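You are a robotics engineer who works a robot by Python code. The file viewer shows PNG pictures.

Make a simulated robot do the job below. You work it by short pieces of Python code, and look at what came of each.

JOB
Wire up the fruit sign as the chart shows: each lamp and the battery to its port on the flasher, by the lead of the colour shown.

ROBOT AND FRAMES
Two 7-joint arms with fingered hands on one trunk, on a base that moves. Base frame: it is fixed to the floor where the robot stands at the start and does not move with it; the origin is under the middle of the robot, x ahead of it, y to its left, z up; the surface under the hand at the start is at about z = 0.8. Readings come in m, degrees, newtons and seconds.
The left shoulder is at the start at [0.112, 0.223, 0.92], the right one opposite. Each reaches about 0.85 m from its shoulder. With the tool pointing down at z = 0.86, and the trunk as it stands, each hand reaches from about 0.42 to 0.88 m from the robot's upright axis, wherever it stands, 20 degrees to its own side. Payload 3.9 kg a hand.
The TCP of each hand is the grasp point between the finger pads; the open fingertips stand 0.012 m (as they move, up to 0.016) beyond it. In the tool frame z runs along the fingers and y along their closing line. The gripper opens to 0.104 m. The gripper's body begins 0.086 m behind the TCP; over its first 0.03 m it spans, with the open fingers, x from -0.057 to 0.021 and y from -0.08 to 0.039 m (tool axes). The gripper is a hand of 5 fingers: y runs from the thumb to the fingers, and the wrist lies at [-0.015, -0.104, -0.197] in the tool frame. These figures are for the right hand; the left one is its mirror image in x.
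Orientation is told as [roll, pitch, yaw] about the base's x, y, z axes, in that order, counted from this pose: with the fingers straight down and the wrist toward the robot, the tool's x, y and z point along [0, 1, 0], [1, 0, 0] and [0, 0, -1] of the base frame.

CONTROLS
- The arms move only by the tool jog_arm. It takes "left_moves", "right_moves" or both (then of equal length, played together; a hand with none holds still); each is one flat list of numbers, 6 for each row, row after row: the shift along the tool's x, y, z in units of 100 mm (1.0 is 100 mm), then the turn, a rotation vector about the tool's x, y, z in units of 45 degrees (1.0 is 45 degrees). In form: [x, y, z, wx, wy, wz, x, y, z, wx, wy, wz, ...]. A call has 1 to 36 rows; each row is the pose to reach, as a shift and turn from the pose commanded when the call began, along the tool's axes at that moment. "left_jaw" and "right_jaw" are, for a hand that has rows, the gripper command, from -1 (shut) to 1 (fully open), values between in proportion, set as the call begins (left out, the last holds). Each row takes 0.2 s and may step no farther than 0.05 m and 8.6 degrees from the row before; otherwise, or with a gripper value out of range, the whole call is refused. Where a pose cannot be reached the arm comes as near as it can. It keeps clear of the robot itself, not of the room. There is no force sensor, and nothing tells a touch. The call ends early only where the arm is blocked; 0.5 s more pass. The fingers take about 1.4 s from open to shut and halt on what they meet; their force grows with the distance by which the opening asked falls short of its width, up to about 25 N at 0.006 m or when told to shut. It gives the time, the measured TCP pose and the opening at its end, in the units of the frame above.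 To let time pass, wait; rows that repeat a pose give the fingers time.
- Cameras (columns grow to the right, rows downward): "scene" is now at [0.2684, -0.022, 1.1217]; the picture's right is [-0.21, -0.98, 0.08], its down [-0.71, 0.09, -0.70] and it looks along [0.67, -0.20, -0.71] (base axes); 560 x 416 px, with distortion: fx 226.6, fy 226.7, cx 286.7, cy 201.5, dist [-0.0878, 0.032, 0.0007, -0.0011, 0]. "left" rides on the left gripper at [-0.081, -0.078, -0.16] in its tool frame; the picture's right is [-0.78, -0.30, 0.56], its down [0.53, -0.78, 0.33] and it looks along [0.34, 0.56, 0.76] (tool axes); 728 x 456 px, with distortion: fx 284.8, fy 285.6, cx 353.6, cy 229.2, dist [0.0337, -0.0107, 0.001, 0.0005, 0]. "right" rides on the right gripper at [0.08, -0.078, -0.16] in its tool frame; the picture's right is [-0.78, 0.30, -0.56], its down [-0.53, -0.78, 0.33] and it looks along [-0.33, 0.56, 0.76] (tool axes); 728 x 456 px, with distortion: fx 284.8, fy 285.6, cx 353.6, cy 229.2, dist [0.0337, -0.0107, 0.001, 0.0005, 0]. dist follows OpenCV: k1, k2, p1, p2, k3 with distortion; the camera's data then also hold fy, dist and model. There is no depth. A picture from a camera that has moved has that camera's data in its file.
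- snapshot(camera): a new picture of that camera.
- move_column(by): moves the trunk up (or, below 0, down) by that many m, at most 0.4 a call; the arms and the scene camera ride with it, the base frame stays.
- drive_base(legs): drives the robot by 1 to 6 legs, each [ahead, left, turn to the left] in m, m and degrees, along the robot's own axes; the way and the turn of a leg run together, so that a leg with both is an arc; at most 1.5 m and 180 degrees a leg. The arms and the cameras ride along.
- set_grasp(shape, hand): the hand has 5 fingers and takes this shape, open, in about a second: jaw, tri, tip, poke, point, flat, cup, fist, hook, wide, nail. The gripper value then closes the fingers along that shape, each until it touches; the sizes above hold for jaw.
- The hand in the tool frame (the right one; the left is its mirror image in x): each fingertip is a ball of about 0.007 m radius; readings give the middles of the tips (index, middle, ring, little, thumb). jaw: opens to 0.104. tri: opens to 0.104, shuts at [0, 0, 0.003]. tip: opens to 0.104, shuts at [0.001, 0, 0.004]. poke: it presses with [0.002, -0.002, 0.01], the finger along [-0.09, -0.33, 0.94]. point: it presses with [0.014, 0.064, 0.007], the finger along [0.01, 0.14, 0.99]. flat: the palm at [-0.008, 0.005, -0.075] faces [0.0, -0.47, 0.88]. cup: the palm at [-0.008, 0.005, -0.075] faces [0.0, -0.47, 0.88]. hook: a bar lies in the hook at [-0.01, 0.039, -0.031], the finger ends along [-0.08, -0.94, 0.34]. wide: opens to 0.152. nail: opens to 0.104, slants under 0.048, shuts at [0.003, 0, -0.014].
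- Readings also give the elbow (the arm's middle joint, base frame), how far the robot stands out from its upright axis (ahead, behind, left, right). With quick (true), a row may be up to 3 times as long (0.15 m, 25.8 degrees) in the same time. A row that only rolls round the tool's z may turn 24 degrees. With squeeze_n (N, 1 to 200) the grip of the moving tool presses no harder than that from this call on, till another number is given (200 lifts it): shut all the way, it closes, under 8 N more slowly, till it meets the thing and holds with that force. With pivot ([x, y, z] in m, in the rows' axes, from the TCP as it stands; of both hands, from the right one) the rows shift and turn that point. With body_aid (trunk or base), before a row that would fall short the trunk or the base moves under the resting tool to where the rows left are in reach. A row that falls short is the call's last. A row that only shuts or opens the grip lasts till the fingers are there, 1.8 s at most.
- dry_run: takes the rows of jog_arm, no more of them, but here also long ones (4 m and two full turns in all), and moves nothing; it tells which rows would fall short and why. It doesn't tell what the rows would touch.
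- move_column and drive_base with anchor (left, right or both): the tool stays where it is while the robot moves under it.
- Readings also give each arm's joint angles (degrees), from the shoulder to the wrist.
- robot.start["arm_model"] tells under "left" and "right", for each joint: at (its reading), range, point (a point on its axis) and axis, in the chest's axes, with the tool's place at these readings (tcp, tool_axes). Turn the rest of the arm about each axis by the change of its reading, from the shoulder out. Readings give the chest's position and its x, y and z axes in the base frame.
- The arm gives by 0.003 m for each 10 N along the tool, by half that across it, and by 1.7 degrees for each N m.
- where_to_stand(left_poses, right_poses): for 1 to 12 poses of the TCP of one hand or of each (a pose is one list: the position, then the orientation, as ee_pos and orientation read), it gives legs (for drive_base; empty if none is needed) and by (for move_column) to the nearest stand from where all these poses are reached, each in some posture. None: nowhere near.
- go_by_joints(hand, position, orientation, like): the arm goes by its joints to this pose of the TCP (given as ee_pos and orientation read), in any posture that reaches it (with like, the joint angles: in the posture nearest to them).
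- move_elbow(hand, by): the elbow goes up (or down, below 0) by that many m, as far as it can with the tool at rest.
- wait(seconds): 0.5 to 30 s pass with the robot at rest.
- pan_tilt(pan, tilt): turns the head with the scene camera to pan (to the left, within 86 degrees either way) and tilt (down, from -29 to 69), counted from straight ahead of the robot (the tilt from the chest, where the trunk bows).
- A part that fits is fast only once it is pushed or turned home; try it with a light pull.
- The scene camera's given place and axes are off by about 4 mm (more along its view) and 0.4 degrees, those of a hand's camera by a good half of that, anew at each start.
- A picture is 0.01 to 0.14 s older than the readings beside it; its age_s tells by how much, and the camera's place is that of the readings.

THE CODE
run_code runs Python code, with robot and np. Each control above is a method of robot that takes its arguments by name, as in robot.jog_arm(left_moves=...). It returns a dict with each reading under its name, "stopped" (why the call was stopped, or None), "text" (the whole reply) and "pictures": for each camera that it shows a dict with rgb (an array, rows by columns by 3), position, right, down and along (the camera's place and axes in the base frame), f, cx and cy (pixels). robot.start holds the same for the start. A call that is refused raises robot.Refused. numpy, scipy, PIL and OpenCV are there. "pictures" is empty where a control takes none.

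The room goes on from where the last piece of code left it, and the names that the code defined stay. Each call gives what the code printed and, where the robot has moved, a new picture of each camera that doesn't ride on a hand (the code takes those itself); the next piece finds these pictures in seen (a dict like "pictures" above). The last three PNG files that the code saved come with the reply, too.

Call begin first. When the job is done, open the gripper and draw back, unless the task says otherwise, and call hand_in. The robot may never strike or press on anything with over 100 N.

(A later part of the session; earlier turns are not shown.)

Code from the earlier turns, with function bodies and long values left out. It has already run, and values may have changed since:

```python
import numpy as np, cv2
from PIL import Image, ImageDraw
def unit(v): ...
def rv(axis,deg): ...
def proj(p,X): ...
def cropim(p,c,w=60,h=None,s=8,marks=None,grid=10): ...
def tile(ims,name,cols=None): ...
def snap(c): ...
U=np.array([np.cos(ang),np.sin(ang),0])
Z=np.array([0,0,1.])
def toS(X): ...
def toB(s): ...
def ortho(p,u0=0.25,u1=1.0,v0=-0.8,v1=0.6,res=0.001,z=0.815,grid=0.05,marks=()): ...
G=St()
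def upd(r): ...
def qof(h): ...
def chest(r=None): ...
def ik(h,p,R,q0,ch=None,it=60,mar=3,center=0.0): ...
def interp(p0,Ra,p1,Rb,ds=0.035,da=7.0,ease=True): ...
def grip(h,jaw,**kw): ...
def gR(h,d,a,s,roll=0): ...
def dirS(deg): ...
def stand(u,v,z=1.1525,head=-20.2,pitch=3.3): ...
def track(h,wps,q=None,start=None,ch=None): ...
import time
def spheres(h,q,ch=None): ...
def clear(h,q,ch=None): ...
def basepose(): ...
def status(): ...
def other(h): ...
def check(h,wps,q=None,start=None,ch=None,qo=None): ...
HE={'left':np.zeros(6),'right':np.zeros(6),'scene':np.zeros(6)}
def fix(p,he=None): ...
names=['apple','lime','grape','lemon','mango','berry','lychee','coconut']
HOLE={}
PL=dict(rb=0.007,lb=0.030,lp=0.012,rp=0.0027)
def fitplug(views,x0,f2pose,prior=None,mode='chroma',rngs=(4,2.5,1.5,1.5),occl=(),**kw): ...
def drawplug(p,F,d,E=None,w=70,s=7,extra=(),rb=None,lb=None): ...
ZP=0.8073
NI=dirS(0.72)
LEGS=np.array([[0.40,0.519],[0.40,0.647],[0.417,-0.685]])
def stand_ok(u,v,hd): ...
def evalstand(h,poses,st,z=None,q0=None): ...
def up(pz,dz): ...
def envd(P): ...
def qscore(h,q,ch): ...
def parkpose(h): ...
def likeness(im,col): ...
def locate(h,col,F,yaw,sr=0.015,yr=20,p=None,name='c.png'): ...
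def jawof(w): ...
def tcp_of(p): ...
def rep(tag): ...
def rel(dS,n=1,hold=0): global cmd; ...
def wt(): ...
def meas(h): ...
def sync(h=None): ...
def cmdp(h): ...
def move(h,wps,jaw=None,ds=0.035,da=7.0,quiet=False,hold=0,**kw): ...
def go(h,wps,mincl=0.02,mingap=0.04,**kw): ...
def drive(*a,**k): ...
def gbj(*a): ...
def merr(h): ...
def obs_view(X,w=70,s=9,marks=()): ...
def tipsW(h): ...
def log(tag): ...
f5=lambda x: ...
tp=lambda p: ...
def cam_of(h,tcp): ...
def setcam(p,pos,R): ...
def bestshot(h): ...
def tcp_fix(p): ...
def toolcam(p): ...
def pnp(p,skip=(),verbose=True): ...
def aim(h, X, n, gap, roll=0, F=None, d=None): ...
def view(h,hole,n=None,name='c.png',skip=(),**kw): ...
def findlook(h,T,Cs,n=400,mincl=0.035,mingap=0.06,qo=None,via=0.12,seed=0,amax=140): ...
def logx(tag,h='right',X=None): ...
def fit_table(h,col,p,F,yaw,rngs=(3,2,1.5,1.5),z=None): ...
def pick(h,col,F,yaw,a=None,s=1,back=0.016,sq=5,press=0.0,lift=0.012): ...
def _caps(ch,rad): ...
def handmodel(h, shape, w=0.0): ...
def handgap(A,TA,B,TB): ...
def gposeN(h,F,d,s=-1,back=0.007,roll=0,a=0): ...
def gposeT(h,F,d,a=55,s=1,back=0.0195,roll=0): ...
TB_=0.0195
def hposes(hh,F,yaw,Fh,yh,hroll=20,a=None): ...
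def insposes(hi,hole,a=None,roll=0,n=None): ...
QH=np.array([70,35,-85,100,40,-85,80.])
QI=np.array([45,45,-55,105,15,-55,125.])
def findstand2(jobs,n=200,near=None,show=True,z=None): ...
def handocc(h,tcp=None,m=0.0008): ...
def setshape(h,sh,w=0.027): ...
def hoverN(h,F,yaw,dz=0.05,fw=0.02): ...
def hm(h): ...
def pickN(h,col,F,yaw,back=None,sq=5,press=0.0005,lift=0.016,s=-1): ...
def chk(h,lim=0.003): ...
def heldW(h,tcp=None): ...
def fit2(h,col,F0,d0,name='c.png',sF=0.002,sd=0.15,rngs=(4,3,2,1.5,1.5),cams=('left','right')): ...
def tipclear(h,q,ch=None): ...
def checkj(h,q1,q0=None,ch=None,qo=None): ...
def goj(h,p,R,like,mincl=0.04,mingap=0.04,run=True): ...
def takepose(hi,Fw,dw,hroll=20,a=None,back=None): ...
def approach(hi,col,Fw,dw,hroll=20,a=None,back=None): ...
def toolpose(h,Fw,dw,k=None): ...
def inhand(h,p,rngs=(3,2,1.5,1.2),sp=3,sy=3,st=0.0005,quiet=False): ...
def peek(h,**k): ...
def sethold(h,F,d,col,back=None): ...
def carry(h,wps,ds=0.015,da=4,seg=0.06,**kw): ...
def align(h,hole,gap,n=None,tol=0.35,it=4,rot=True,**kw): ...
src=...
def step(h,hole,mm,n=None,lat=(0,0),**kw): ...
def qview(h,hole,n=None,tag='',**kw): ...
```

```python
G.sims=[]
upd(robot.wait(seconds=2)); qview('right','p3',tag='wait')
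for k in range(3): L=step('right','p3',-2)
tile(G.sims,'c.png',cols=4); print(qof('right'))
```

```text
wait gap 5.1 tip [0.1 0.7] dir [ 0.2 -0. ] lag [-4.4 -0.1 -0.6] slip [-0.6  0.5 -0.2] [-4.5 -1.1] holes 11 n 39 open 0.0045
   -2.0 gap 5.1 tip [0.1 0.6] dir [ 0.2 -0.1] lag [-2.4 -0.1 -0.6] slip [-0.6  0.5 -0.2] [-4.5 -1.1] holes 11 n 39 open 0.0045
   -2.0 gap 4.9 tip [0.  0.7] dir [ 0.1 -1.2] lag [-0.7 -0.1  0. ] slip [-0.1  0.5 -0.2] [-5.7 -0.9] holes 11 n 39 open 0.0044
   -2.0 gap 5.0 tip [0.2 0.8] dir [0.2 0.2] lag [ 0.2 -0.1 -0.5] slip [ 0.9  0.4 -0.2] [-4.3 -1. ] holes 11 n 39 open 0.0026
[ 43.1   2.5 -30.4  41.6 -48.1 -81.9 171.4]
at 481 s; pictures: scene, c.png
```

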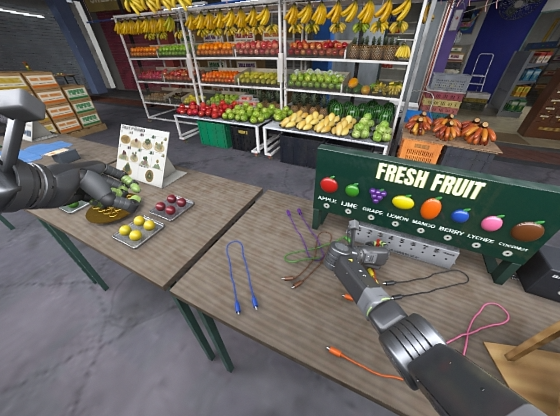

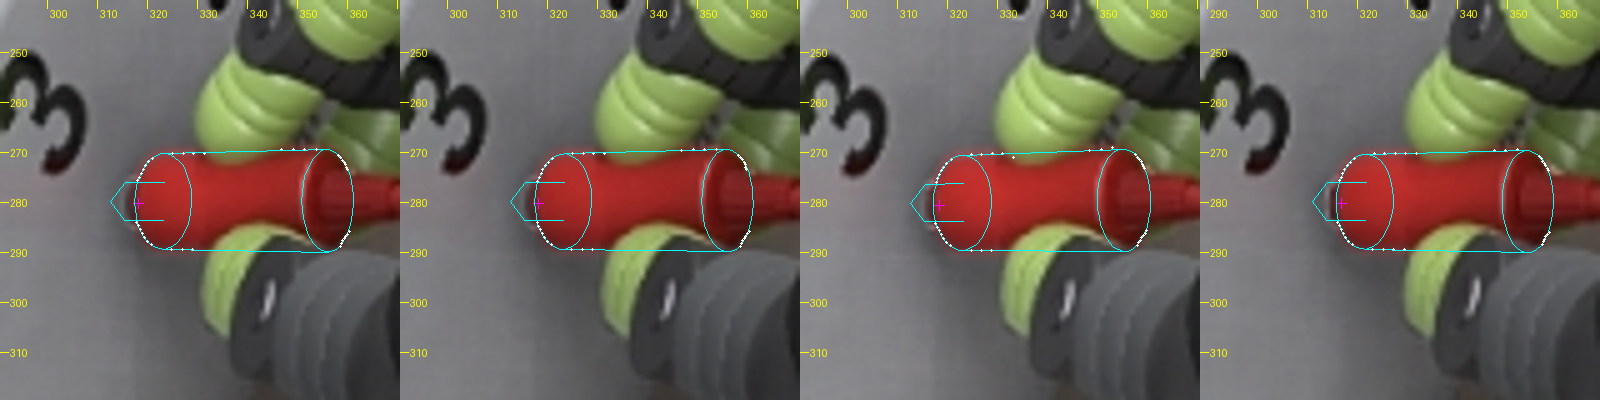

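```python
G.sims=[]
L=step('right','p3',5)
for k in range(9):
    L=step('right','p3',1.5)
    if L['x'][0]<-0.004 or L['lag'][0]<-9 or L['gap']<0.2: break
tile(G.sims[-8:],'c.png',cols=4); print(qof('right'),G.r['right_fingertips'])
```

```text
+5.0 gap 5.2 tip [0.3 1. ] dir [0.6 1.8] lag [-3.1 -0.4 -1.1] slip [-1.   0.2 -0.1] [-2.7 -1.4] holes 11 n 38 open 0.0035
   +1.5 gap 5.0 tip [0.3 0.9] dir [0.1 2. ] lag [-4.4 -0.1 -1.3] slip [-1.   0.3 -0.1] [-2.5 -1. ] holes 11 n 38 open 0.0035
   +1.5 gap 4.7 tip [0.3 1. ] dir [0.5 1.8] lag [-5.3 -0.3 -1. ] slip [-1.3  0.2 -0.1] [-2.7 -1.3] holes 11 n 38 open 0.0034
   +1.5 gap 2.1 tip [0.3 0.9] dir [0.1 2. ] lag [-4.4 -0.  -1.2] slip [-1.1  0.3 -0.1] [-2.5 -1. ] holes 11 n 38 open 0.0034
   +1.5 gap 0.7 tip [0.3 1.1] dir [0.1 1.4] lag [-4.3 -0.1 -0.7] slip [-1.3  0.2 -0.1] [-3.1 -1. ] holes 10 n 38 open 0.0034
   +1.5 gap 0.7 tip [0.4 1.2] dir [0.2 1.4] lag [-5.7  0.1 -0.7] slip [-1.3  0.3 -0.1] [-3.1 -1.1] holes 10 n 39 open 0.0036
   +1.5 gap 0.6 tip [0.5 1.1] dir [0.4 1. ] lag [-6.8 -0.  -0.5] slip [-1.7  0.3 -0.1] [-3.5 -1.3] holes 10 n 38 open 0.0035
   +1.5 gap 0.5 tip [0.5 1.1] dir [0.3 0.6] lag [-7.9  0.1 -0.3] slip [-2.1  0.3 -0.1] [-3.8 -1.3] holes 10 n 39 open 0.0035
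   +1.5 gap 0.4 tip [0.5 1.1] dir [0.5 0.7] lag [-7.8  0.  -0.3] slip [-3.5  0.3 -0.1] [-3.7 -1.5] holes 10 n 37 open 0.0038
   +1.5 gap 0.4 tip [0.4 0.9] dir [0.2 0.2] lag [-8.6  0.  -0.2] slip [-4.2  0.3 -0. ] [-4.2 -1.2] holes 10 n 38 open 0.0038
[ 45.5  -1.6 -19.5  33.8 -58.1 -76.2 171.7] [[0.0076, 0.008, 0.0036], [-0.0103, 0.0065, 0.0039], [-0.0246, -0.0043, -0.0655], [-0.0375, -0.0062, -0.0704], [-0.0028, -0.0115, 0.0025]]
at 488 s; pictures: scene, c.png
```

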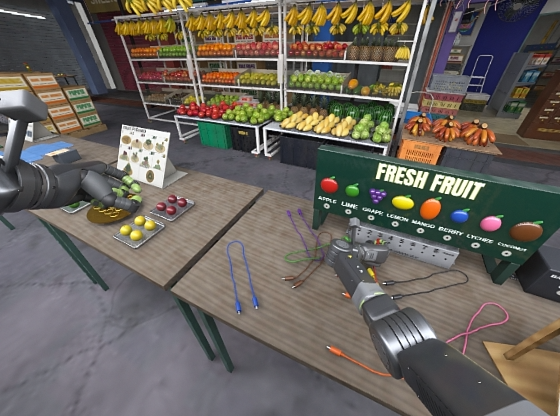

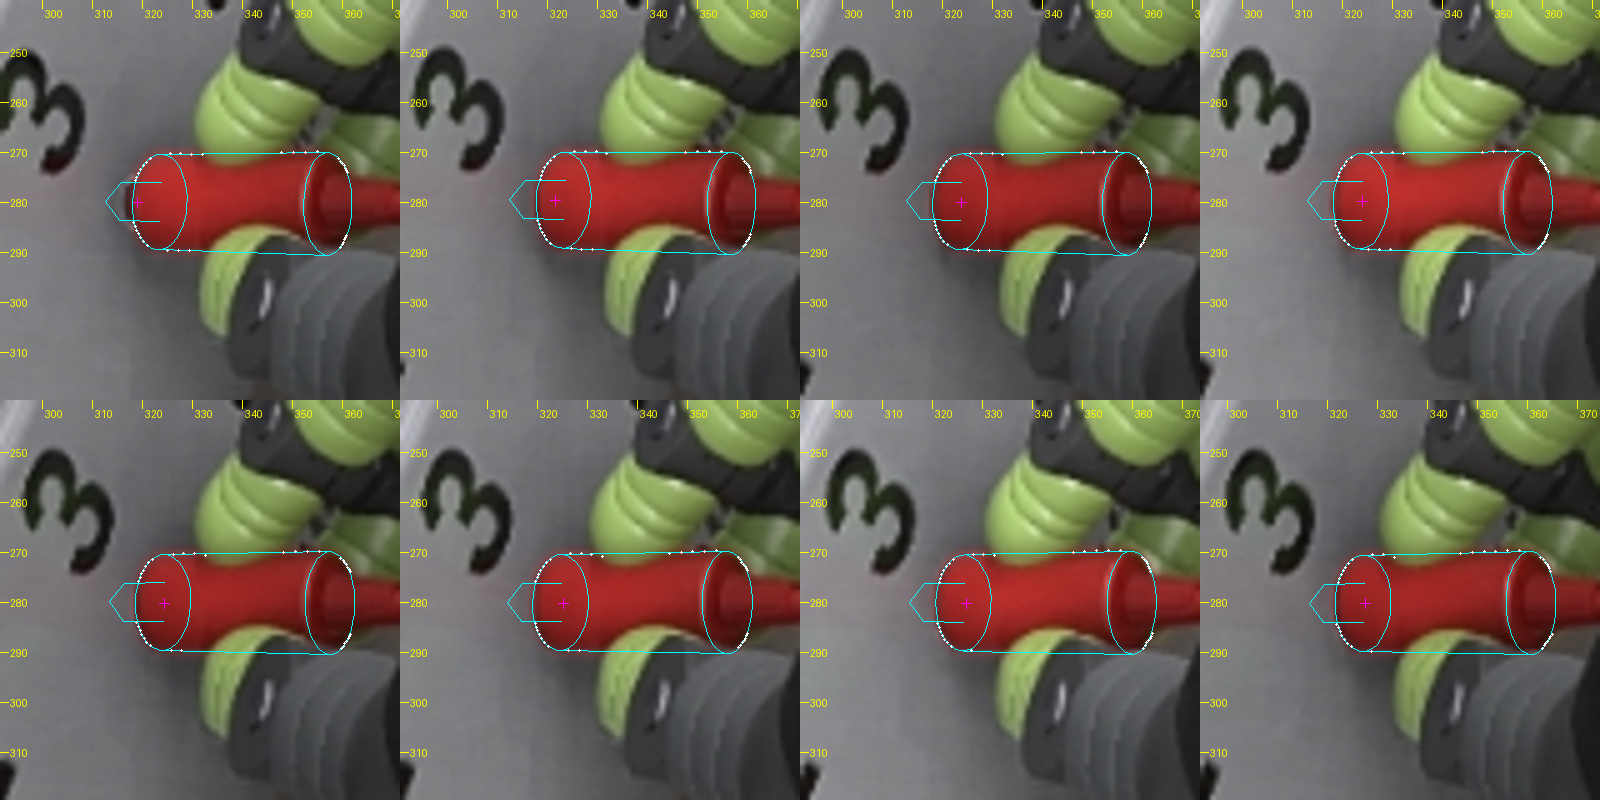

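```python
G.sims=[]
L=step('right','p3',-8); L=step('right','p3',-2); L=step('right','p3',-1.5); L=step('right','p3',1.5)
print(clear('right',qof('right')))
grip('right',jawof(0.026)); G.filled.add('p3'); G.held.pop('right')
pc,Rc=cmdp('right'); move('right',[(pc+Z*0.02-NI*0.008,Rc),(pc+Z*0.06-NI*0.05,Rc)],ds=0.01)
src=r'''
def seated(h,hole,col,p=None,n=None,name='c.png'):
    n=NI if n is None else n
    p,used=pnp(p or bestshot(h),verbose=False); X=HOLE[hole]
    f=lambda x:(X-n*x[0]+np.cross(Z,n)*x[1]+Z*x[2],n,PL['rb'],PL['lb'])
    x,s,E=fitplug([p],[0.0005,0,0],f,prior=lambda x:np.array([x[1]/0.0001,x[2]/0.0001]),mode='lum' if col=='black' else 'chroma',rngs=(4,3,2,1.5),occl=handocc(h,tcp_fix(p)))
    print('  seated?',hole,col,'gap %.1f'%(x[0]*1000),'n',E[0]['ok'].sum(),'res',round(float(np.median(abs(s.fun[:-2]))*0.25),2),'holes',len(used))
    im=drawplug(p,f(x)[0],n,E[0],w=80,s=6)
    if name: tile([im,Image.fromarray(p['rgb'])],name)
    return im
'''
open('h16.py','a').write(src); exec(src)
seated('right','p3','red')
```

```text
-8.0 gap 0.3 tip [0.4 0.9] dir [ 0. -0.] lag [-1.2  0.3 -0.3] slip [-3.6  0.5 -0.1] [-4.6 -0.9] holes 10 n 37 open 0.0034
   -2.0 gap 0.1 tip [0.3 0.8] dir [0.4 0.4] lag [ 0.2  0.4 -0.8] slip [-2.7  0.8 -0.4] [-4.1 -1.2] holes 10 n 38 open 0.003
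   -1.5 gap 0.5 tip [0.4 0.9] dir [ 0.2 -0.7] lag [ 1.2  0.8 -0.2] slip [-2.5  1.  -0.4] [-5.2 -1. ] holes 10 n 37 open 0.0008
   +1.5 gap 0.5 tip [0.5 1.1] dir [ 0.2 -0.3] lag [-0.   0.6 -0.2] slip [-2.8  0.8 -0.3] [-4.8 -1. ] holes 10 n 38 open 0.0013
(0.054, 'flange-table')
right at [0.7572 0.0137 0.9064] err [-0.4  1.   0.5] 0.3 q [ 33.   1. -21.  68. -57. -89. 154.] open 0.0259 t 495.5
  seated? p3 red gap -0.3 n 24 res 0.06 holes 9
at 496 s; pictures: scene, c.png
```

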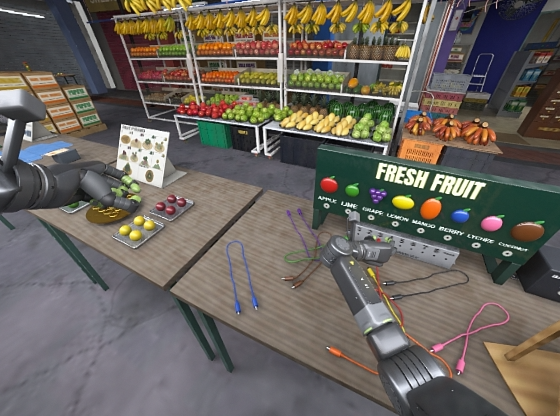

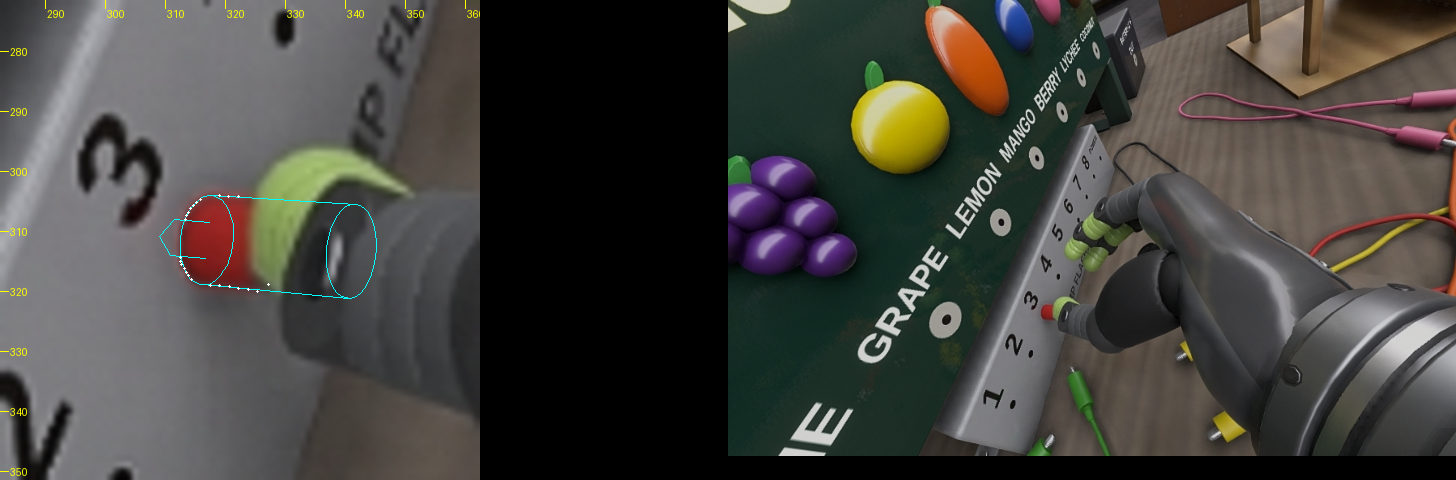

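```python
src=r'''
def sweep(u,v,hd,turn_first=True):
    b=np.array(basepose()); e=np.array([u,v,hd]); mid=np.array([b[0],b[1],hd]) if turn_first else np.array([u,v,b[2]])
    cp,cR=chest(); x,y,h0=G.r['robot x, y, heading']; Rz0=rv(Z,h0); cl=Rz0.T@(cp-[x,y,0]); cRl=Rz0.T@cR; worst=(9,'')
    for a,c in ((b,mid),(mid,e)):
        for t in np.linspace(0,1,12):
            s=a+(c-a)*t; Rz=rv(Z,s[2]-20.2); ch=(toB([s[0],s[1],0])+Rz@cl,Rz@cRl)
            for h in ('left','right'):
                k=clear(h,qof(h),ch); worst=min(worst,(k[0],h+' '+k[1]),(round(tipclear(h,qof(h),ch)+0.01,3),h+' tip'))
            if np.linalg.norm(LEGS-s[:2],axis=1).min()<0.39: worst=min(worst,(-1,'legs'))
    return worst
def sdrive(u,v,hd,mincl=0.05):
    o=[(sweep(u,v,hd,tf),tf) for tf in (True,False)]; (w,tf)=max(o,key=lambda x:x[0][0]); print('  sweep',w)
    if w[0]<mincl: raise Exception('drive unsafe %s'%(o,))
    drive(u,v,hd,turn_first=tf)
def survey(name='o.png',cams=('scene',),**k):
    a=dict(u0=0.33,u1=0.98,v0=-0.62,v1=0.6,res=0.00085,z=0.804); a.update(k); ims=[]
    for c in cams: ims.append(ortho(snap('scene') if c=='scene' else bestshot(c),**a))
    tile(ims,name,cols=1)
def headto(X):
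    x,y,hd=G.r['robot x, y, heading']; c=chest()[0]+[0,0,0.3]; d=np.array(X)-c
    pan=np.degrees(np.arctan2(d[1],d[0]))-hd; tilt=np.degrees(np.arctan2(-d[2],np.hypot(d[0],d[1])))
    upd(robot.pan_tilt(pan=float(np.clip(pan,-80,80)),tilt=float(np.clip(tilt-3,-25,66))))
'''
open('h16.py','a').write(src); exec(src)
go('right',[(toB([0.64,-0.02,0.98]),gR('right',dirS(35),50,1)),(toB([0.55,0.0,1.15]),gR('right',dirS(75),30,1))])
status()
sdrive(0.06,0.12,0); headto(toB([0.62,0.0,0.8]))
survey(cams=('scene','right'))
```

```text
Traceback (most recent call last):
  File "code73", line 27, in <module>
    go('right',[(toB([0.64,-0.02,0.98]),gR('right',dirS(35),50,1)),(toB([0.55,0.0,1.15]),gR('right',dirS(75),30,1))])
    ~~^^^^^^^^^^^^^^^^^^^^^^^^^^^^^^^^^^^^^^^^^^^^^^^^^^^^^^^^^^^^^^^^^^^^^^^^^^^^^^^^^^^^^^^^^^^^^^^^^^^^^^^^^^^^^^^
Exception: unsafe {'q': array([  57.1988,   49.1198,  -26.9426,  137.3203,   49.6313, -115.    ,  101.7731]), 'err': np.float64(0.0002), 'mar': 0, 'cl': (0.015, 'elbow-easel'), 'gap': 0.378}
at 496 s; pictures: none, as the robot has not moved
```

```python
go('right',(cmdp('right')[0]+Z*0.12-U*0.02,None)); status()
sdrive(0.04,0.16,5); status()
go('right',up(parkpose('right'),-0.08))
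headto(toB([0.62,0.0,0.8]))
survey(cams=('scene',))
```

```text
right at [0.7369 0.0167 1.0261] err [-0.7  3.9  0.2] 0.2 q [  37.    0.  -20.   85.  -58. -101.  136.] open 0.0259 t 497.2
base [ 0.079  0.017 25.8  ] chest z 1.2228 gap 0.322
  left [0.3351 0.4451 1.2116] [ 69.  82. -38. 131.  76. -72.  95.] (0.451, 'palm-table') open 0.0255
  right [0.7369 0.0167 1.0261] [  37.    0.  -20.   85.  -58. -101.  136.] (0.109, 'elbow-table') open 0.0259
  sweep (0.043, 'right tip')
Traceback (most recent call last):
  File "code74", line 3, in <module>
    sdrive(0.04,0.16,5); status()
    ~~~~~~^^^^^^^^^^^^^
Exception: drive unsafe [((0.043, 'right tip'), True), ((0.043, 'right tip'), False)]
at 497 s; pictures: scene
```

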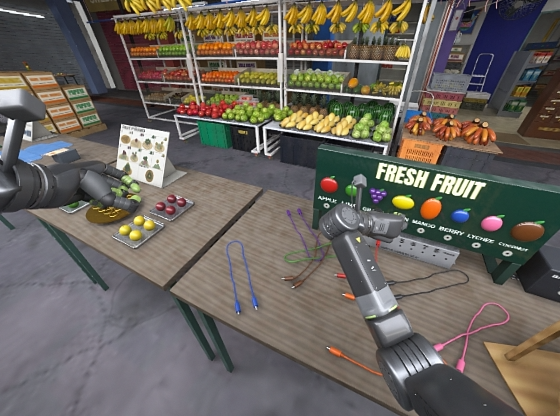

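```python
sdrive(0.04,0.16,5,mincl=0.04); status()
go('right',up(parkpose('right'),-0.08))
headto(toB([0.62,0.0,0.8]))
survey(cams=('scene',))
```

```text
sweep (0.043, 'right tip')
base [0.033 0.16  5.5  ] t 500.5
base [0.033 0.16  5.5  ] chest z 1.2219 gap 0.322
  left [0.4287 0.4694 1.2116] [ 69.  82. -38. 131.  76. -72.  95.] (0.445, 'palm-table') open 0.0255
  right [ 0.6558 -0.0717  1.0277] [  37.    0.  -20.   85.  -58. -101.  136.] (0.126, 'elbow-table') open 0.0259
right at [ 0.4771 -0.0676  1.1589] err [-0.1  1.2 -3. ] 0.2 q [  34.   38.   12.  135.   52. -109.   73.] open 0.0259 t 504.5
at 506 s; pictures: scene, o.png
```

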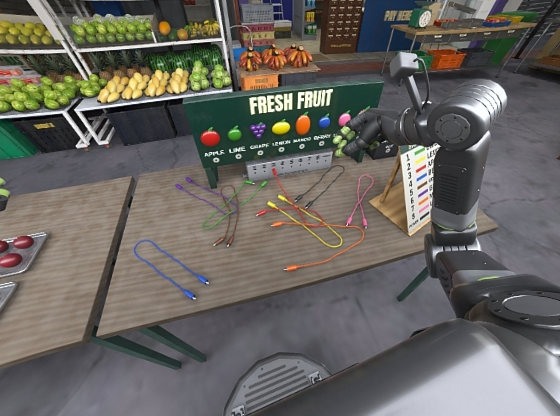

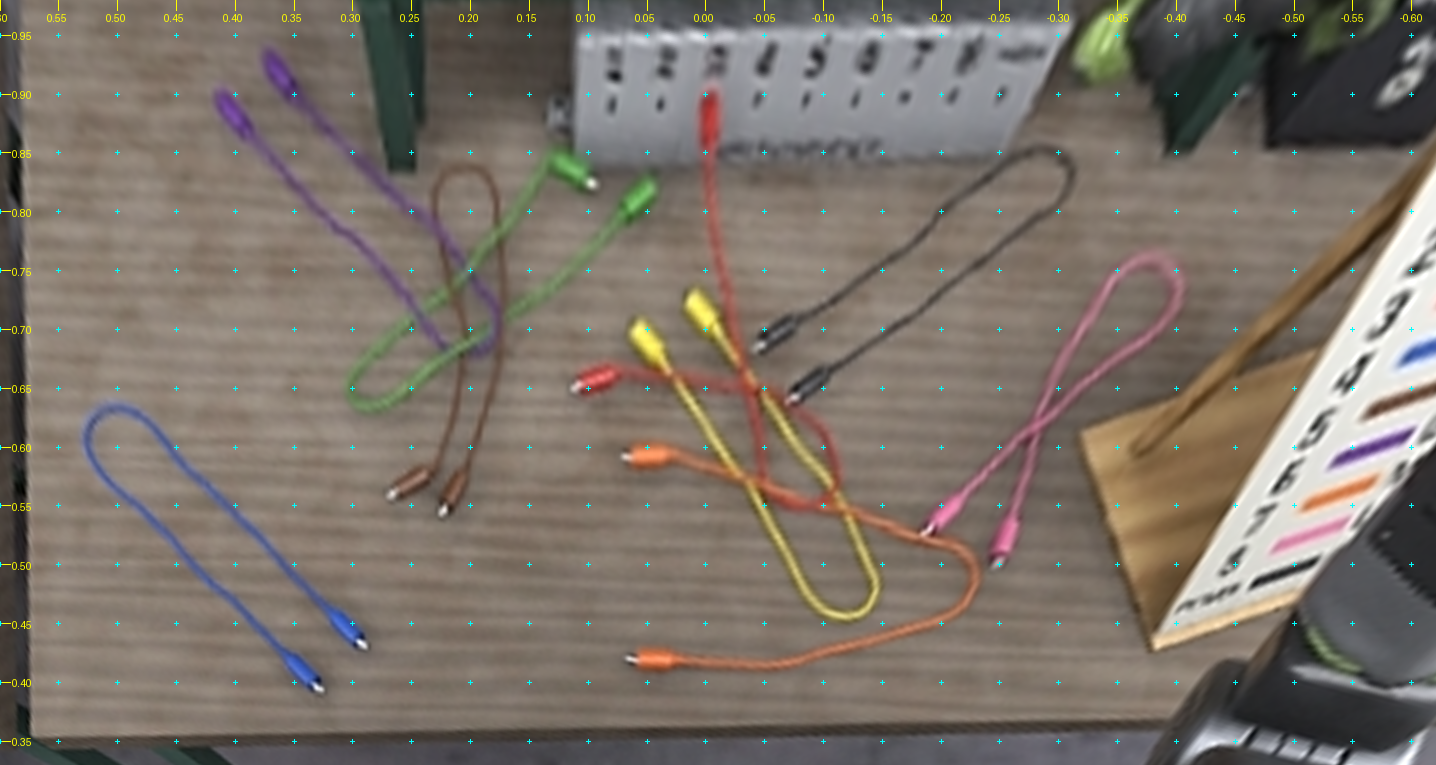

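```python
src=r'''
AI=62.0
def _opt(f,x0,lo,hi,sig,n,seed=1,seeds=()):
    rs=np.random.RandomState(seed); lo,hi,sig=map(np.array,(lo,hi,sig)); res=[]
    def tr(x):
        r=f(x)
        if r is not None: res.append((r[0],x,r[1]))
    for x in [x0]+list(seeds): tr(np.clip(np.array(x,float),lo,hi))
    for k in range(n//2): tr(lo+(hi-lo)*rs.rand(len(lo)))
    for k in range(n):
        res.sort(key=lambda r:-r[0]); b=res[min(len(res)-1,int(rs.rand()**3*3))][1]
        tr(np.clip(b+sig*rs.randn(len(lo))*(rs.rand(len(lo))<0.6)*rs.choice([0.5,1,2]),lo,hi))
    return max(res,key=lambda r:r[0])
def chof(st): return stand(st[0],st[1],G.r['chest position'][2],st[2]-20.2)
def handscore(h,q,ch):
    S,rad,nm=spheres(h,q,ch); E=envd(S); return min((E['easel'][8:]-rad[8:]).min()-0.01,(E['sign'][8:]-rad[8:]).min(),(E['table'][8:]-rad[8:]).min()+0.005)/0.035
def waitpose(tk): return (tk[0]-tk[1][:,2]*0.07,tk[1])
def plan_ho(hh,F,yaw,n=160,goal=None,zr=(0.875,0.90),ur=(0.46,0.70),wmove=1.5,wyaw=0.004,seeds=()):
    hi=other(hh); s=toS(F); sg=1 if hh=='left' else -1; near=basepose()
    def build(x):
        Fh=toB([x[3],x[4],x[5]]); HP,IP=hposes(hh,F,yaw,Fh,x[6],x[7]); return Fh,HP,[waitpose(IP[1]),IP[1]]
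    def f(x):
        if not stand_ok(*x[:3]): return None
        Fh,HP,IP=build(x); ch=chof(x[:3])
        s2,Q2=evalstand(hi,IP,x[:3],None,QI+[-20,0,0,10,-60,-10,0])
        if s2>-0.4:
            s1,Q1=evalstand(hh,HP,x[:3],None,QH)
            if s1>-0.4: s1=min(s1,min(handscore(hh,q,ch) for q in Q1),min(handscore(hi,q,ch) for q in Q2))
        else: s1,Q1=s2,None
        c=wmove*np.hypot(x[3]-s[0],x[4]-s[1])+wyaw*abs(x[6]-yaw)+0.15*np.hypot(x[0]-near[0],x[1]-near[1])+0.0007*abs(x[2]-near[2])
        if goal is not None: c+=0.3*abs(x[4]-goal)
        return min(s1,s2,0.85)-c,(min(s1,s2),Q1,Q2)
    yc=np.clip(yaw*sg,50,110)*sg; uc=np.clip(s[0],*ur)
    lo=[-0.15,-0.4,-45,ur[0],max(s[1]-0.25,-0.2),zr[0],min(sg*20,sg*140),15]; hi_=[0.24,0.45,45,ur[1],min(s[1]+0.25,0.45),zr[1],max(sg*20,sg*140),30]
    x0=[near[0],near[1],near[2],uc,s[1],0.885,yc,20]
    sd=[[uc-0.5,s[1]-sg*dv,sg*hd,uc,s[1],0.885,yc,20] for dv in (-0.1,0,0.1) for hd in (0,15,30)]+list(seeds)
    _,x,(sc,Q1,Q2)=_opt(f,x0,lo,hi_,[0.025,0.04,6,0.02,0.025,0.005,7,4],n,seeds=sd)
    Fh,HP,IP=build(x); ch=chof(x[:3]); print('handover stand',x[:3].round(3),'at',x[3:6].round(3),'yaw',round(x[6]),'hroll',round(x[7]),'score',round(sc,2))
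    for h,QQ in ((hh,Q1),(hi,Q2)):
        for q in (QQ or []): print('    ',h,q.round(0),clear(h,q,ch))
    return dict(hh=hh,hi=hi,st=tuple(float(v) for v in x[:3]),Fh=Fh,yh=float(x[6]),hroll=float(x[7]),Q1=Q1,Q2=Q2,F=F,yaw=yaw,sc=sc)
def plan_in(hi,hole,n=100,near=None,nrm=None,a=None,rr=(0,25),q0=None):
    sg=1 if hi=='right' else -1; near=basepose() if near is None else near; v=toS(HOLE[hole])[1]
    def f(x):
        if not stand_ok(*x[:3]): return None
        s,Q=evalstand(hi,insposes(hi,hole,a or AI,sg*x[3],nrm),x[:3],None,QI if q0 is None else q0)
        if s>-0.4: s=min(s,min(handscore(hi,q,chof(x[:3])) for q in Q))
        return min(s,0.9)-0.3*np.hypot(x[0]-near[0],x[1]-near[1])-0.002*abs(x[2]-near[2])-0.003*abs(x[3]),(s,Q)
    _,x,(sc,Q)=_opt(f,list(near)+[rr[0]],[-0.1,-0.42,-45,rr[0]],[0.25,0.45,45,rr[1]],[0.025,0.04,6,5],n,seeds=[[0.1,v+sg*0.22,0,10],[0.1,v+sg*0.1,sg*15,10]])
    ch=chof(x[:3]); print('insert stand',x[:3].round(3),'roll',round(x[3]),'score',round(sc,2))
    for q in Q: print('    ',hi,q.round(0),clear(hi,q,ch))
    return dict(hi=hi,st=tuple(float(v) for v in x[:3]),roll=sg*float(x[3]),Q=Q,hole=hole,sc=sc)
'''
open('h17.py','w').write(src); exec(src)
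ps=snap('scene'); ps['hand']='scene'
obs=[]
for n in names[:6]:
    uv=proj(ps,HOLE[n]); x0,y0=int(uv[0])-5,int(uv[1])-6; g=ps['rgb'][y0:y0+11,x0:x0+11].astype(float).min(2); 
    print(n,uv.round(1))
cropim(ps,proj(ps,HOLE['lemon']),170,70,s=8,marks=[proj(ps,HOLE[n]) for n in HOLE]).save('c.png')
t0=time.time(); P1=plan_ho('left',toB([0.643,0.103,ZP]),108,goal=0.225); print(time.time()-t0)
P2=plan_in('right','apple',near=P1['st']); print(time.time()-t0)
```

```text
apple [215.  162.1]
lime [237.3 158.5]
grape [259.1 155.1]
lemon [280.2 151.9]
mango [300.6 148.9]
berry [320.2 146. ]
handover stand [0.12  0.142 3.594] at [0.651 0.109 0.9  ] yaw 108 hroll 16 score 0.9
     left [ 66.  -1. -87.  73.  26. -86.  91.] (0.109, 'palm-table')
     left [ 62.  -3. -89.  66.  23. -80.  93.] (0.059, 'palm-table')
     left [ 65.  -1. -87.  72.  25. -85.  92.] (0.099, 'palm-table')
     left [ 71.  -1. -77.  66.  43. -89.  79.] (0.134, 'palm-sign')
     right [ 21.  34. -20.  80. -45.  45. 120.] (0.07, 'fore-easel')
     right [ 23.  26. -24.  76. -48.  42. 116.] (0.059, 'wrist-table')
9.299128532409668
insert stand [ 0.028  0.138 42.815] roll 0 score 0.9
     right [ 34.  -3.   2.  79. -70. -90. 140.] (0.094, 'elbow-table')
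     right [ 45.   2.   5.  56. -68. -81. 150.] (0.077, 'palm-sign')
12.695592641830444
at 506 s; pictures: c.png
```

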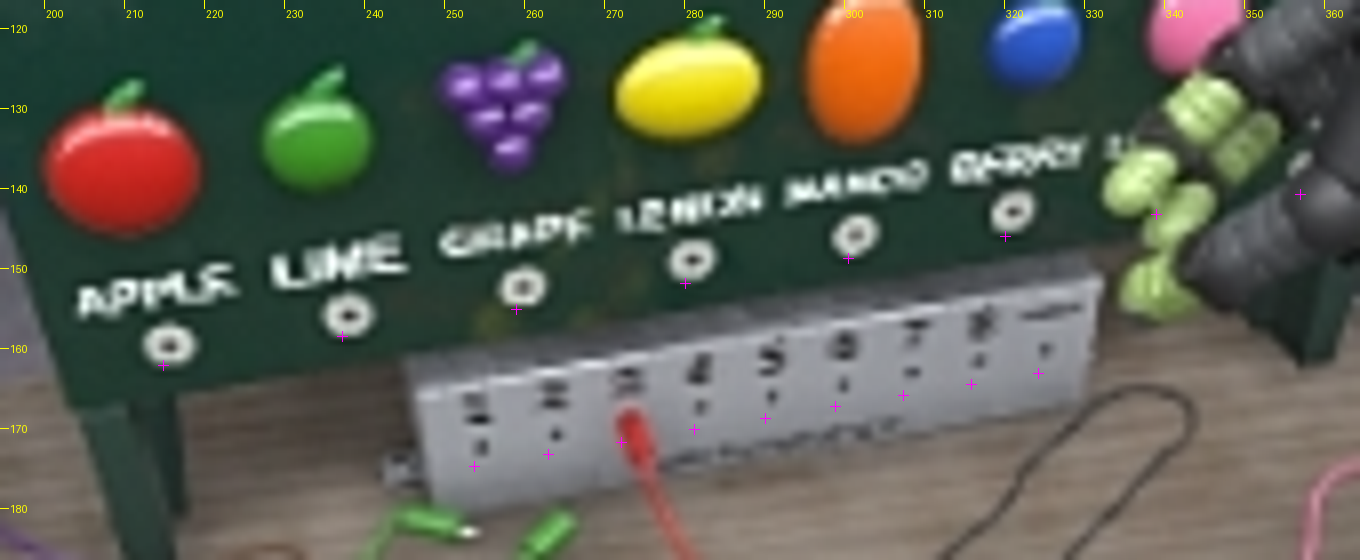

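```python
src=r'''
HE['scene']=np.array([0,0,0,-2.8/226,-0.9/226,0])
def sshot():
    p=snap('scene'); p['hand']='scene'; return fix(p)
def survey(name='o.png',cams=('scene',),**k):
    a=dict(u0=0.33,u1=0.98,v0=-0.62,v1=0.6,res=0.00085,z=0.805); a.update(k); ims=[]
    for c in cams: ims.append(ortho(sshot() if c=='scene' else bestshot(c),**a))
    tile(ims,name,cols=1)
def simcarry(hi,q,start,st1,st2,mid,tail):
    ch=chof(st1); Q,w,mm=track(hi,[mid],q,start,ch)
    if w>0.002: return -0.5-w,None
    f=lambda x,ch:min(qscore(hi,x,ch),handscore(hi,x,ch)+0.3)
    sc=min(f(x,ch) for x in Q[1::2]+[Q[-1]]); q=Q[-1]; QQ=[q]; a=np.array(st1); b=np.array(st2)
    if np.abs(a-b).max()>1e-6:
        for t in (0.25,0.5,0.75,1):
            ch=chof(a+(b-a)*t); q,e=ik(hi,*mid,q,ch,it=20,mar=0)
            if e>0.002: return -0.45-e,None
            sc=min(sc,f(q,ch))
    QQ.append(q); p=mid
    for w_ in tail:
        Q,w,mm=track(hi,[w_],q,p,ch)
        if w>0.002: return -0.4-w,None
        sc=min([sc]+[f(x,ch) for x in Q[1::2]+[Q[-1]]]); q=Q[-1]; QQ.append(q); p=w_
    return sc,QQ
def plan_carry(hi,hole,q,start,st1,n=140,nrm=None,a=None,rr=(0,25),zmin=0.89):
    sg=1 if hi=='right' else -1; v=toS(HOLE[hole])[1]; s0=toS(start[0]); st1=np.array(st1); a=a or AI; zt=HOLE[hole][2]
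    def build(x): return gposeT(hi,toB([x[4],x[5],x[6]]),dirS(x[7]),a,1,TB_,sg*x[3]*0.5),insposes(hi,hole,a,sg*x[3],nrm)
    def f(x):
        same=np.hypot(x[0]-st1[0],x[1]-st1[1])<0.02 and abs(x[2]-st1[2])<3; st2=st1 if same else x[:3]
        if not stand_ok(*st2) and not same: return None
        mid,tail=build(x); s,Q=simcarry(hi,q,start,st1,st2,mid,tail)
        det=np.hypot(x[4]-s0[0],x[5]-s0[1])+np.hypot(x[4]-0.74,x[5]-v)-np.hypot(s0[0]-0.74,s0[1]-v)
        return min(s,0.8)-0.25*np.hypot(st2[0]-st1[0],st2[1]-st1[1])-0.001*abs(st2[2]-st1[2])-0.003*abs(x[3])-0.05*(not same)-1.0*det,(s,Q,st2)
    vm=(v+s0[1])/2; um=(s0[0]+0.72)/2; zm=max(zmin,zt)
    sd=[[0.1,v+sg*0.22,0,rr[0]+5,um,vm,zm,sg*35],[0.1,v+sg*0.1,sg*15,rr[0]+5,um,vm,zm,sg*35],[0.05,v-sg*0.05,sg*38,rr[0]+5,um,vm,zm,sg*40]]
    _,x,(sc,Q,st2)=_opt(f,list(st1)+[rr[0],um,vm,zm,sg*40],[-0.1,-0.42,-45,rr[0],0.5,min(v,s0[1])-0.05,zmin,-70],[0.25,0.45,45,rr[1],0.73,max(v,s0[1])+0.05,zm+0.03,70],[0.025,0.04,6,5,0.02,0.03,0.01,8],n,seeds=sd)
    print('carry: stand',np.round(st2,3),'roll',round(x[3]),'mid',x[4:7].round(3),round(x[7]),'score',round(sc,2))
    for k,q_ in enumerate(Q or []): print('    ',hi,q_.round(0),clear(hi,q_,chof(st2 if k else st1)))
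    return dict(hi=hi,hole=hole,st=tuple(float(t) for t in st2),same=bool(np.allclose(st2,st1)),roll=sg*float(x[3]),Fm=toB(x[4:7]),ym=float(x[7]),sc=sc,Q=Q,n=NI if nrm is None else nrm)
def plan_all(hh,F,yaw,hole,**k):
    P=plan_ho(hh,F,yaw,goal=toS(HOLE[hole])[1],**k); HP,IP=hposes(hh,F,yaw,P['Fh'],P['yh'],P['hroll'])
    C=plan_carry(P['hi'],hole,P['Q2'][-1],IP[1],P['st'],n=100); return P
'''
open('h17.py','a').write(src); exec(src)
t0=time.time(); P=plan_all('left',toB([0.643,0.103,ZP]),108,'apple'); print(time.time()-t0)
```

```text
handover stand [0.12  0.142 3.594] at [0.651 0.109 0.9  ] yaw 108 hroll 16 score 0.9
     left [ 66.  -1. -87.  73.  26. -86.  91.] (0.109, 'palm-table')
     left [ 62.  -3. -89.  66.  23. -80.  93.] (0.059, 'palm-table')
     left [ 65.  -1. -87.  72.  25. -85.  92.] (0.099, 'palm-table')
     left [ 71.  -1. -77.  66.  43. -89.  79.] (0.134, 'palm-sign')
     right [ 21.  34. -20.  80. -45.  45. 120.] (0.07, 'fore-easel')
     right [ 23.  26. -24.  76. -48.  42. 116.] (0.059, 'wrist-table')
carry: stand [ 0.027  0.262 28.316] roll 0 mid [0.683 0.147 0.935] 31 score 0.81
     right [ 21.   5. -43. 105. -40. -75. 128.] (0.081, 'elbow-table')
     right [  1.  38.  -8. 116. -21. -69. 137.] (0.128, 'elbow-table')
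     right [ 34.  12. -21.  85. -47. -96. 144.] (0.092, 'elbow-table')
     right [ 45.  11. -20.  60. -45. -83. 151.] (0.077, 'palm-sign')
18.005319356918335
at 506 s; pictures: none, as the robot has not moved
```

```python
src=r'''
def stage1(P,col,sr=0.02,yr=24):
    hh,hi=P['hh'],P['hi']; P['col']=col
    b=basepose()
    if np.hypot(b[0]-P['st'][0],b[1]-P['st'][1])>0.012 or abs(b[2]-P['st'][2])>1.5: sdrive(*P['st'])
    setshape(hh,'nail',0.026); setshape(hi,'tri',0.026)
    hv=hoverN(hh,P['F'],P['yaw'],dz=0.055); goj(hh,*up(hv,0.06),P['Q1'][0]); go(hh,hv)
    P['F'],P['yaw']=locate(hh,col,P['F'],P['yaw'],sr,yr)
def stage2(P,sq=12):
    hh,hi,col=P['hh'],P['hi'],P['col']; HP,IP=hposes(hh,P['F'],P['yaw'],P['Fh'],P['yh'],P['hroll']); wt=waitpose(IP[1])
    gaps=[handgap(hm(hh),q,hm(hi),wt)[0] for q in [cmdp(hh)]+HP[:3]+[x for x in interp(*HP[2],*HP[3],0.03,10,False)]]; print('  wait gaps',min(gaps))
    def bring():
        w2=up(wt,0.04)
        if handgap(hm(hh),cmdp(hh),hm(hi),w2)[0]<15: w2=(wt[0]-wt[1][:,2]*0.03+Z*0.02,wt[1])
        goj(hi,*w2,P['Q2'][0],mingap=-0.01,mincl=0.03); go(hi,wt,mingap=-0.05,quiet=True)
    early=min(gaps)>12
    if early: bring()
    pickN(hh,col,P['F'],P['yaw'])
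    go(hh,[HP[2],HP[3]],ds=0.012,da=4,mingap=-0.05); chk(hh); peek(hh,sp=5)
    if not early: bring(); chk(hh)
    stage2b(P,sq)
def stage2b(P,sq=12):
    hh,hi,col=P['hh'],P['hi'],P['col']
    Fw,dw=fit2(hh,col,*heldW(hh),name='c.png'); ims=list(G.fims)
    Fw,dw=approach(hi,col,Fw,dw,P['hroll'])
    grip(hi,-1,squeeze_n=8); upd(robot.wait(seconds=0.5)); print('  taken: open',G.r[hi+'_opening']); chk(hi)
    grip(hh,jawof(0.027)); G.held.pop(hh,None)
    move(hh,(cmdp(hh)[0]+dw*0.035,None),ds=0.012,quiet=True); grip(hi,-1,squeeze_n=sq); upd(robot.wait(seconds=1.0))
    Fw,dw=fit2(hh,col,Fw,dw,name=None); Fa,da=toolpose(hi,Fw,dw); ims+=G.fims
    move(hh,(cmdp(hh)[0]+dw*0.012,None),ds=0.012,quiet=True)
    Fw,dw=fit2(hh,col,Fw,dw,name=None); Fb,db=toolpose(hi,Fw,dw)
    sethold(hi,(Fa+Fb)/2,unit(da+db),col); peek(hi); P['dw']=dw; tile(ims,'c.png',cols=2)
def parkq(h,dz=-0.03):
    p,R=up(parkpose(h),dz); return p,R
def stage3(P,hole,**k):
    hh,hi=P['hh'],P['hi']; dw=P['dw']; pc=cmdp(hh)[0]
    go(hh,[(pc+dw*0.03+Z*0.04,None),(pc+dw*0.08+Z*0.14,None)],mingap=-0.05,quiet=True); goj(hh,*parkq(hh),[70,78,-35,128,76,-78,92])
    peek(hi); return plan_carry(hi,hole,qof(hi),cmdp(hi),basepose(),a=G.held[hi]['a']+3,**k)
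def stage4(C):
    hi,hole,n=C['hi'],C['hole'],C['n']
    carry(hi,[aim(hi,C['Fm'],dirS(C['ym']),0,C['roll']*0.5)])
    if not C['same']:
        o=other(hi); w=min(clear(o,qof(o),chof(np.array(basepose())*(1-t)+np.array(C['st'])*t)) for t in np.linspace(0,1,6))
        if w[0]<0.04: raise Exception('idle arm %s'%(w,))
        dt=C['st'][2]-basepose()[2]; b=basepose()
        drive(*C['st'],anchor=hi,turn_first=abs(C['st'][2])<abs(b[2])); peek(hi)
    carry(hi,[aim(hi,HOLE[hole]+Z*0.02,n,0.08,C['roll']),aim(hi,HOLE[hole],n,0.028,C['roll'])])
    align(hi,hole,0.019,n,it=1); align(hi,hole,0.0125,n); print('  q',qof(hi).round(0),clear(hi,qof(hi)))
'''
open('h18.py','w').write(src); exec(src)
stage1(P,'red')
```

```text
sweep (0.119, 'right elbow-easel')
base [0.124 0.14  3.2  ] t 507.9
  goj left [ 69.   3. -83.  81.  31. -92.  89.] 0.0 {'cl': (0.142, 'palm-sign'), 'tip': 0.074, 'gap': 0.086, 'self': np.float64(0.136)}
left gbj [0.6377 0.1188 0.9088] [ 71.   4. -85.  83.  33. -92.  92.] t 512.9
left at [0.6387 0.1184 0.8489] err [0.2 0.1 0.1] 0.4 q [ 66.   3. -89.  77.  29. -85.  93.] open 0.0255 t 513.8
red coarse 0.8 F [0.6403 0.1145 0.8073] yaw 106.5 n 56 res 0.07
at 514 s; pictures: scene, c.png
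```

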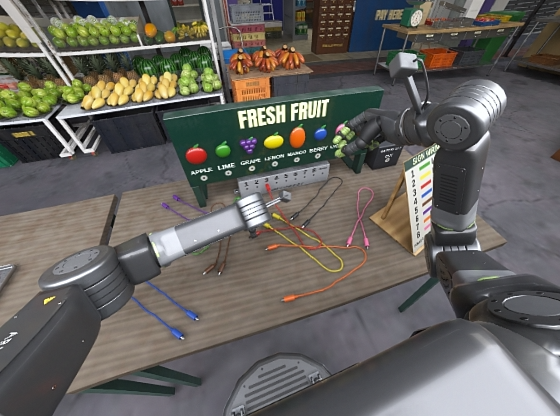

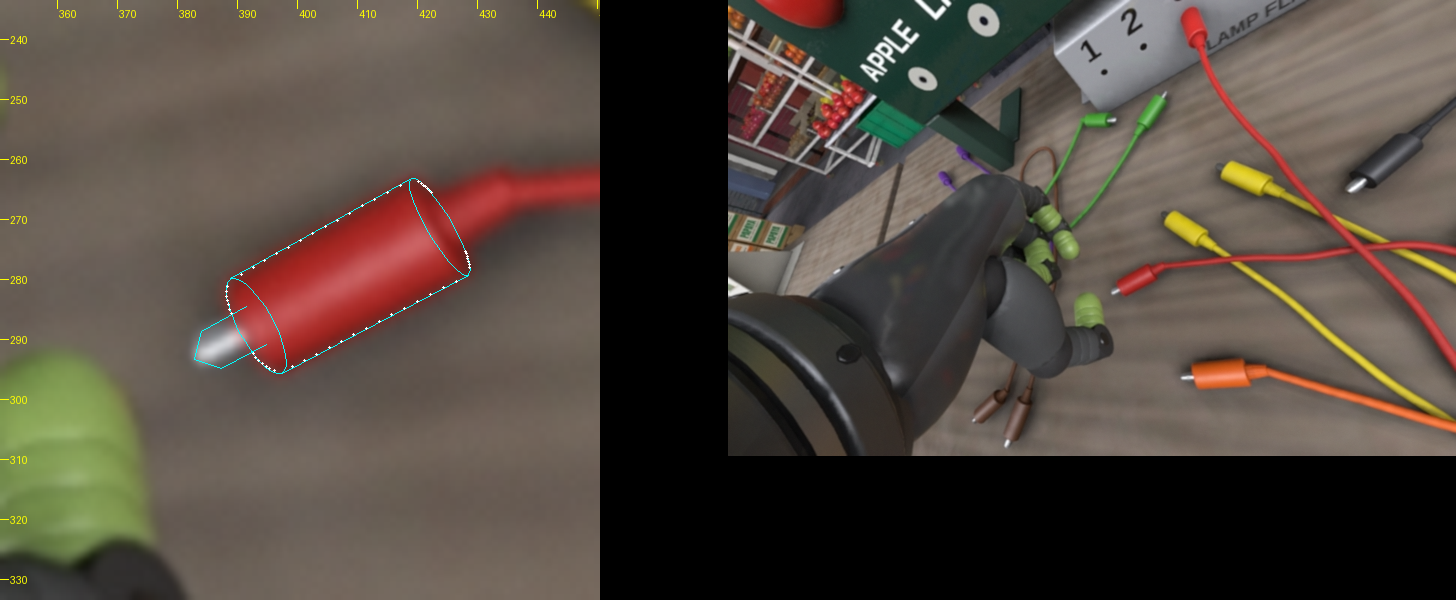

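```python
stage2(P)
```

```text
wait gaps 26.8
  goj right [ 21.  37. -22.  84. -46.  42. 126.] 0.0 {'cl': (0.053, 'fore-easel'), 'tip': 0.046, 'gap': 0.027, 'self': np.float64(0.163)}
right gbj [0.6516 0.0249 0.9725] [ 22.  38. -24.  85. -44.  40. 125.] t 518.5
  near: F [0.6392 0.1152 0.8073] 106.6 res 0.08 n 55 off [ 1.7 -0.2  0.6]
  closed: heights 0.6 0.9 open 0.0081 back 6.7 res 0.07 n 36
  inhand dx [-0.2 -0.1  0.1] rot [-0.1 -0.1] n 42 res 0.06 open 0.0081
left at [0.6485 0.1027 0.8865] err [-0.8 -1.6 -0.4] 0.3 q [ 70.  -1. -80.  65.  46. -86.  80.] open 0.008 t 527.6
  inhand dx [-0.3 -0.1  0.1] rot [0.9 0.9] n 42 res 0.03 open 0.008
  fit2 F [0.6494 0.1076 0.899 ] dF [-0.5  0.5 -0.4] yaw 105.9 pitch 3.2 n [37, 18] res 0.06 shifts [ 0.1  0.5  0.5 -0.4]
  gap 18.1
  fit2 F [0.6501 0.1078 0.8978] dF [ 0.7  0.2 -1.2] yaw 104.7 pitch 4.2 n [22, 12] res 0.07 shifts [ 0.6 -0.2 -0.5 -0.5]
  gap 5.5
  fit2 F [0.6507 0.1072 0.8984] dF [ 0.7 -0.5  0.6] yaw 103.5 pitch 4.3 n [35, 23] res 0.08 shifts [ 0.8 -0.8 -1.1 -0.1]
  take err (tool) [-0.1  0.2 -1.1]
  taken: open 0.0047
  fit2 F [0.6499 0.1066 0.8967] dF [-0.9 -0.6 -1.7] yaw 105.0 pitch -0.8 n [22, 28] res 0.07 shifts [-0.1  0.5  0.4 -0.1]
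  in tool F [11.3 -2.8 19.2] a 58.7 yaw -3.9 tips(back,dist) [(np.float64(14.2), np.float64(12.3)), (np.float64(24.4), np.float64(12.6)), (np.float64(19.9), np.float64(12.1))] open 0.0042
  fit2 F [0.6497 0.1073 0.8967] dF [-0.2  0.7 -0. ] yaw 104.8 pitch -1.3 n [23, 27] res 0.06 shifts [ 0.3  0.5  0.2 -0.3]
  in tool F [11.1 -2.7 19.6] a 59.3 yaw -4.0 tips(back,dist) [(np.float64(14.4), np.float64(12.2)), (np.float64(24.4), np.float64(12.4)), (np.float64(20.0), np.float64(12.2))] open 0.0042
  inhand dx [-0.3 -0.1 -0.1] rot [ 1.2 -0.7] n 40 res 0.09 open 0.0042
at 540 s; pictures: scene, pick.png, c.png
```

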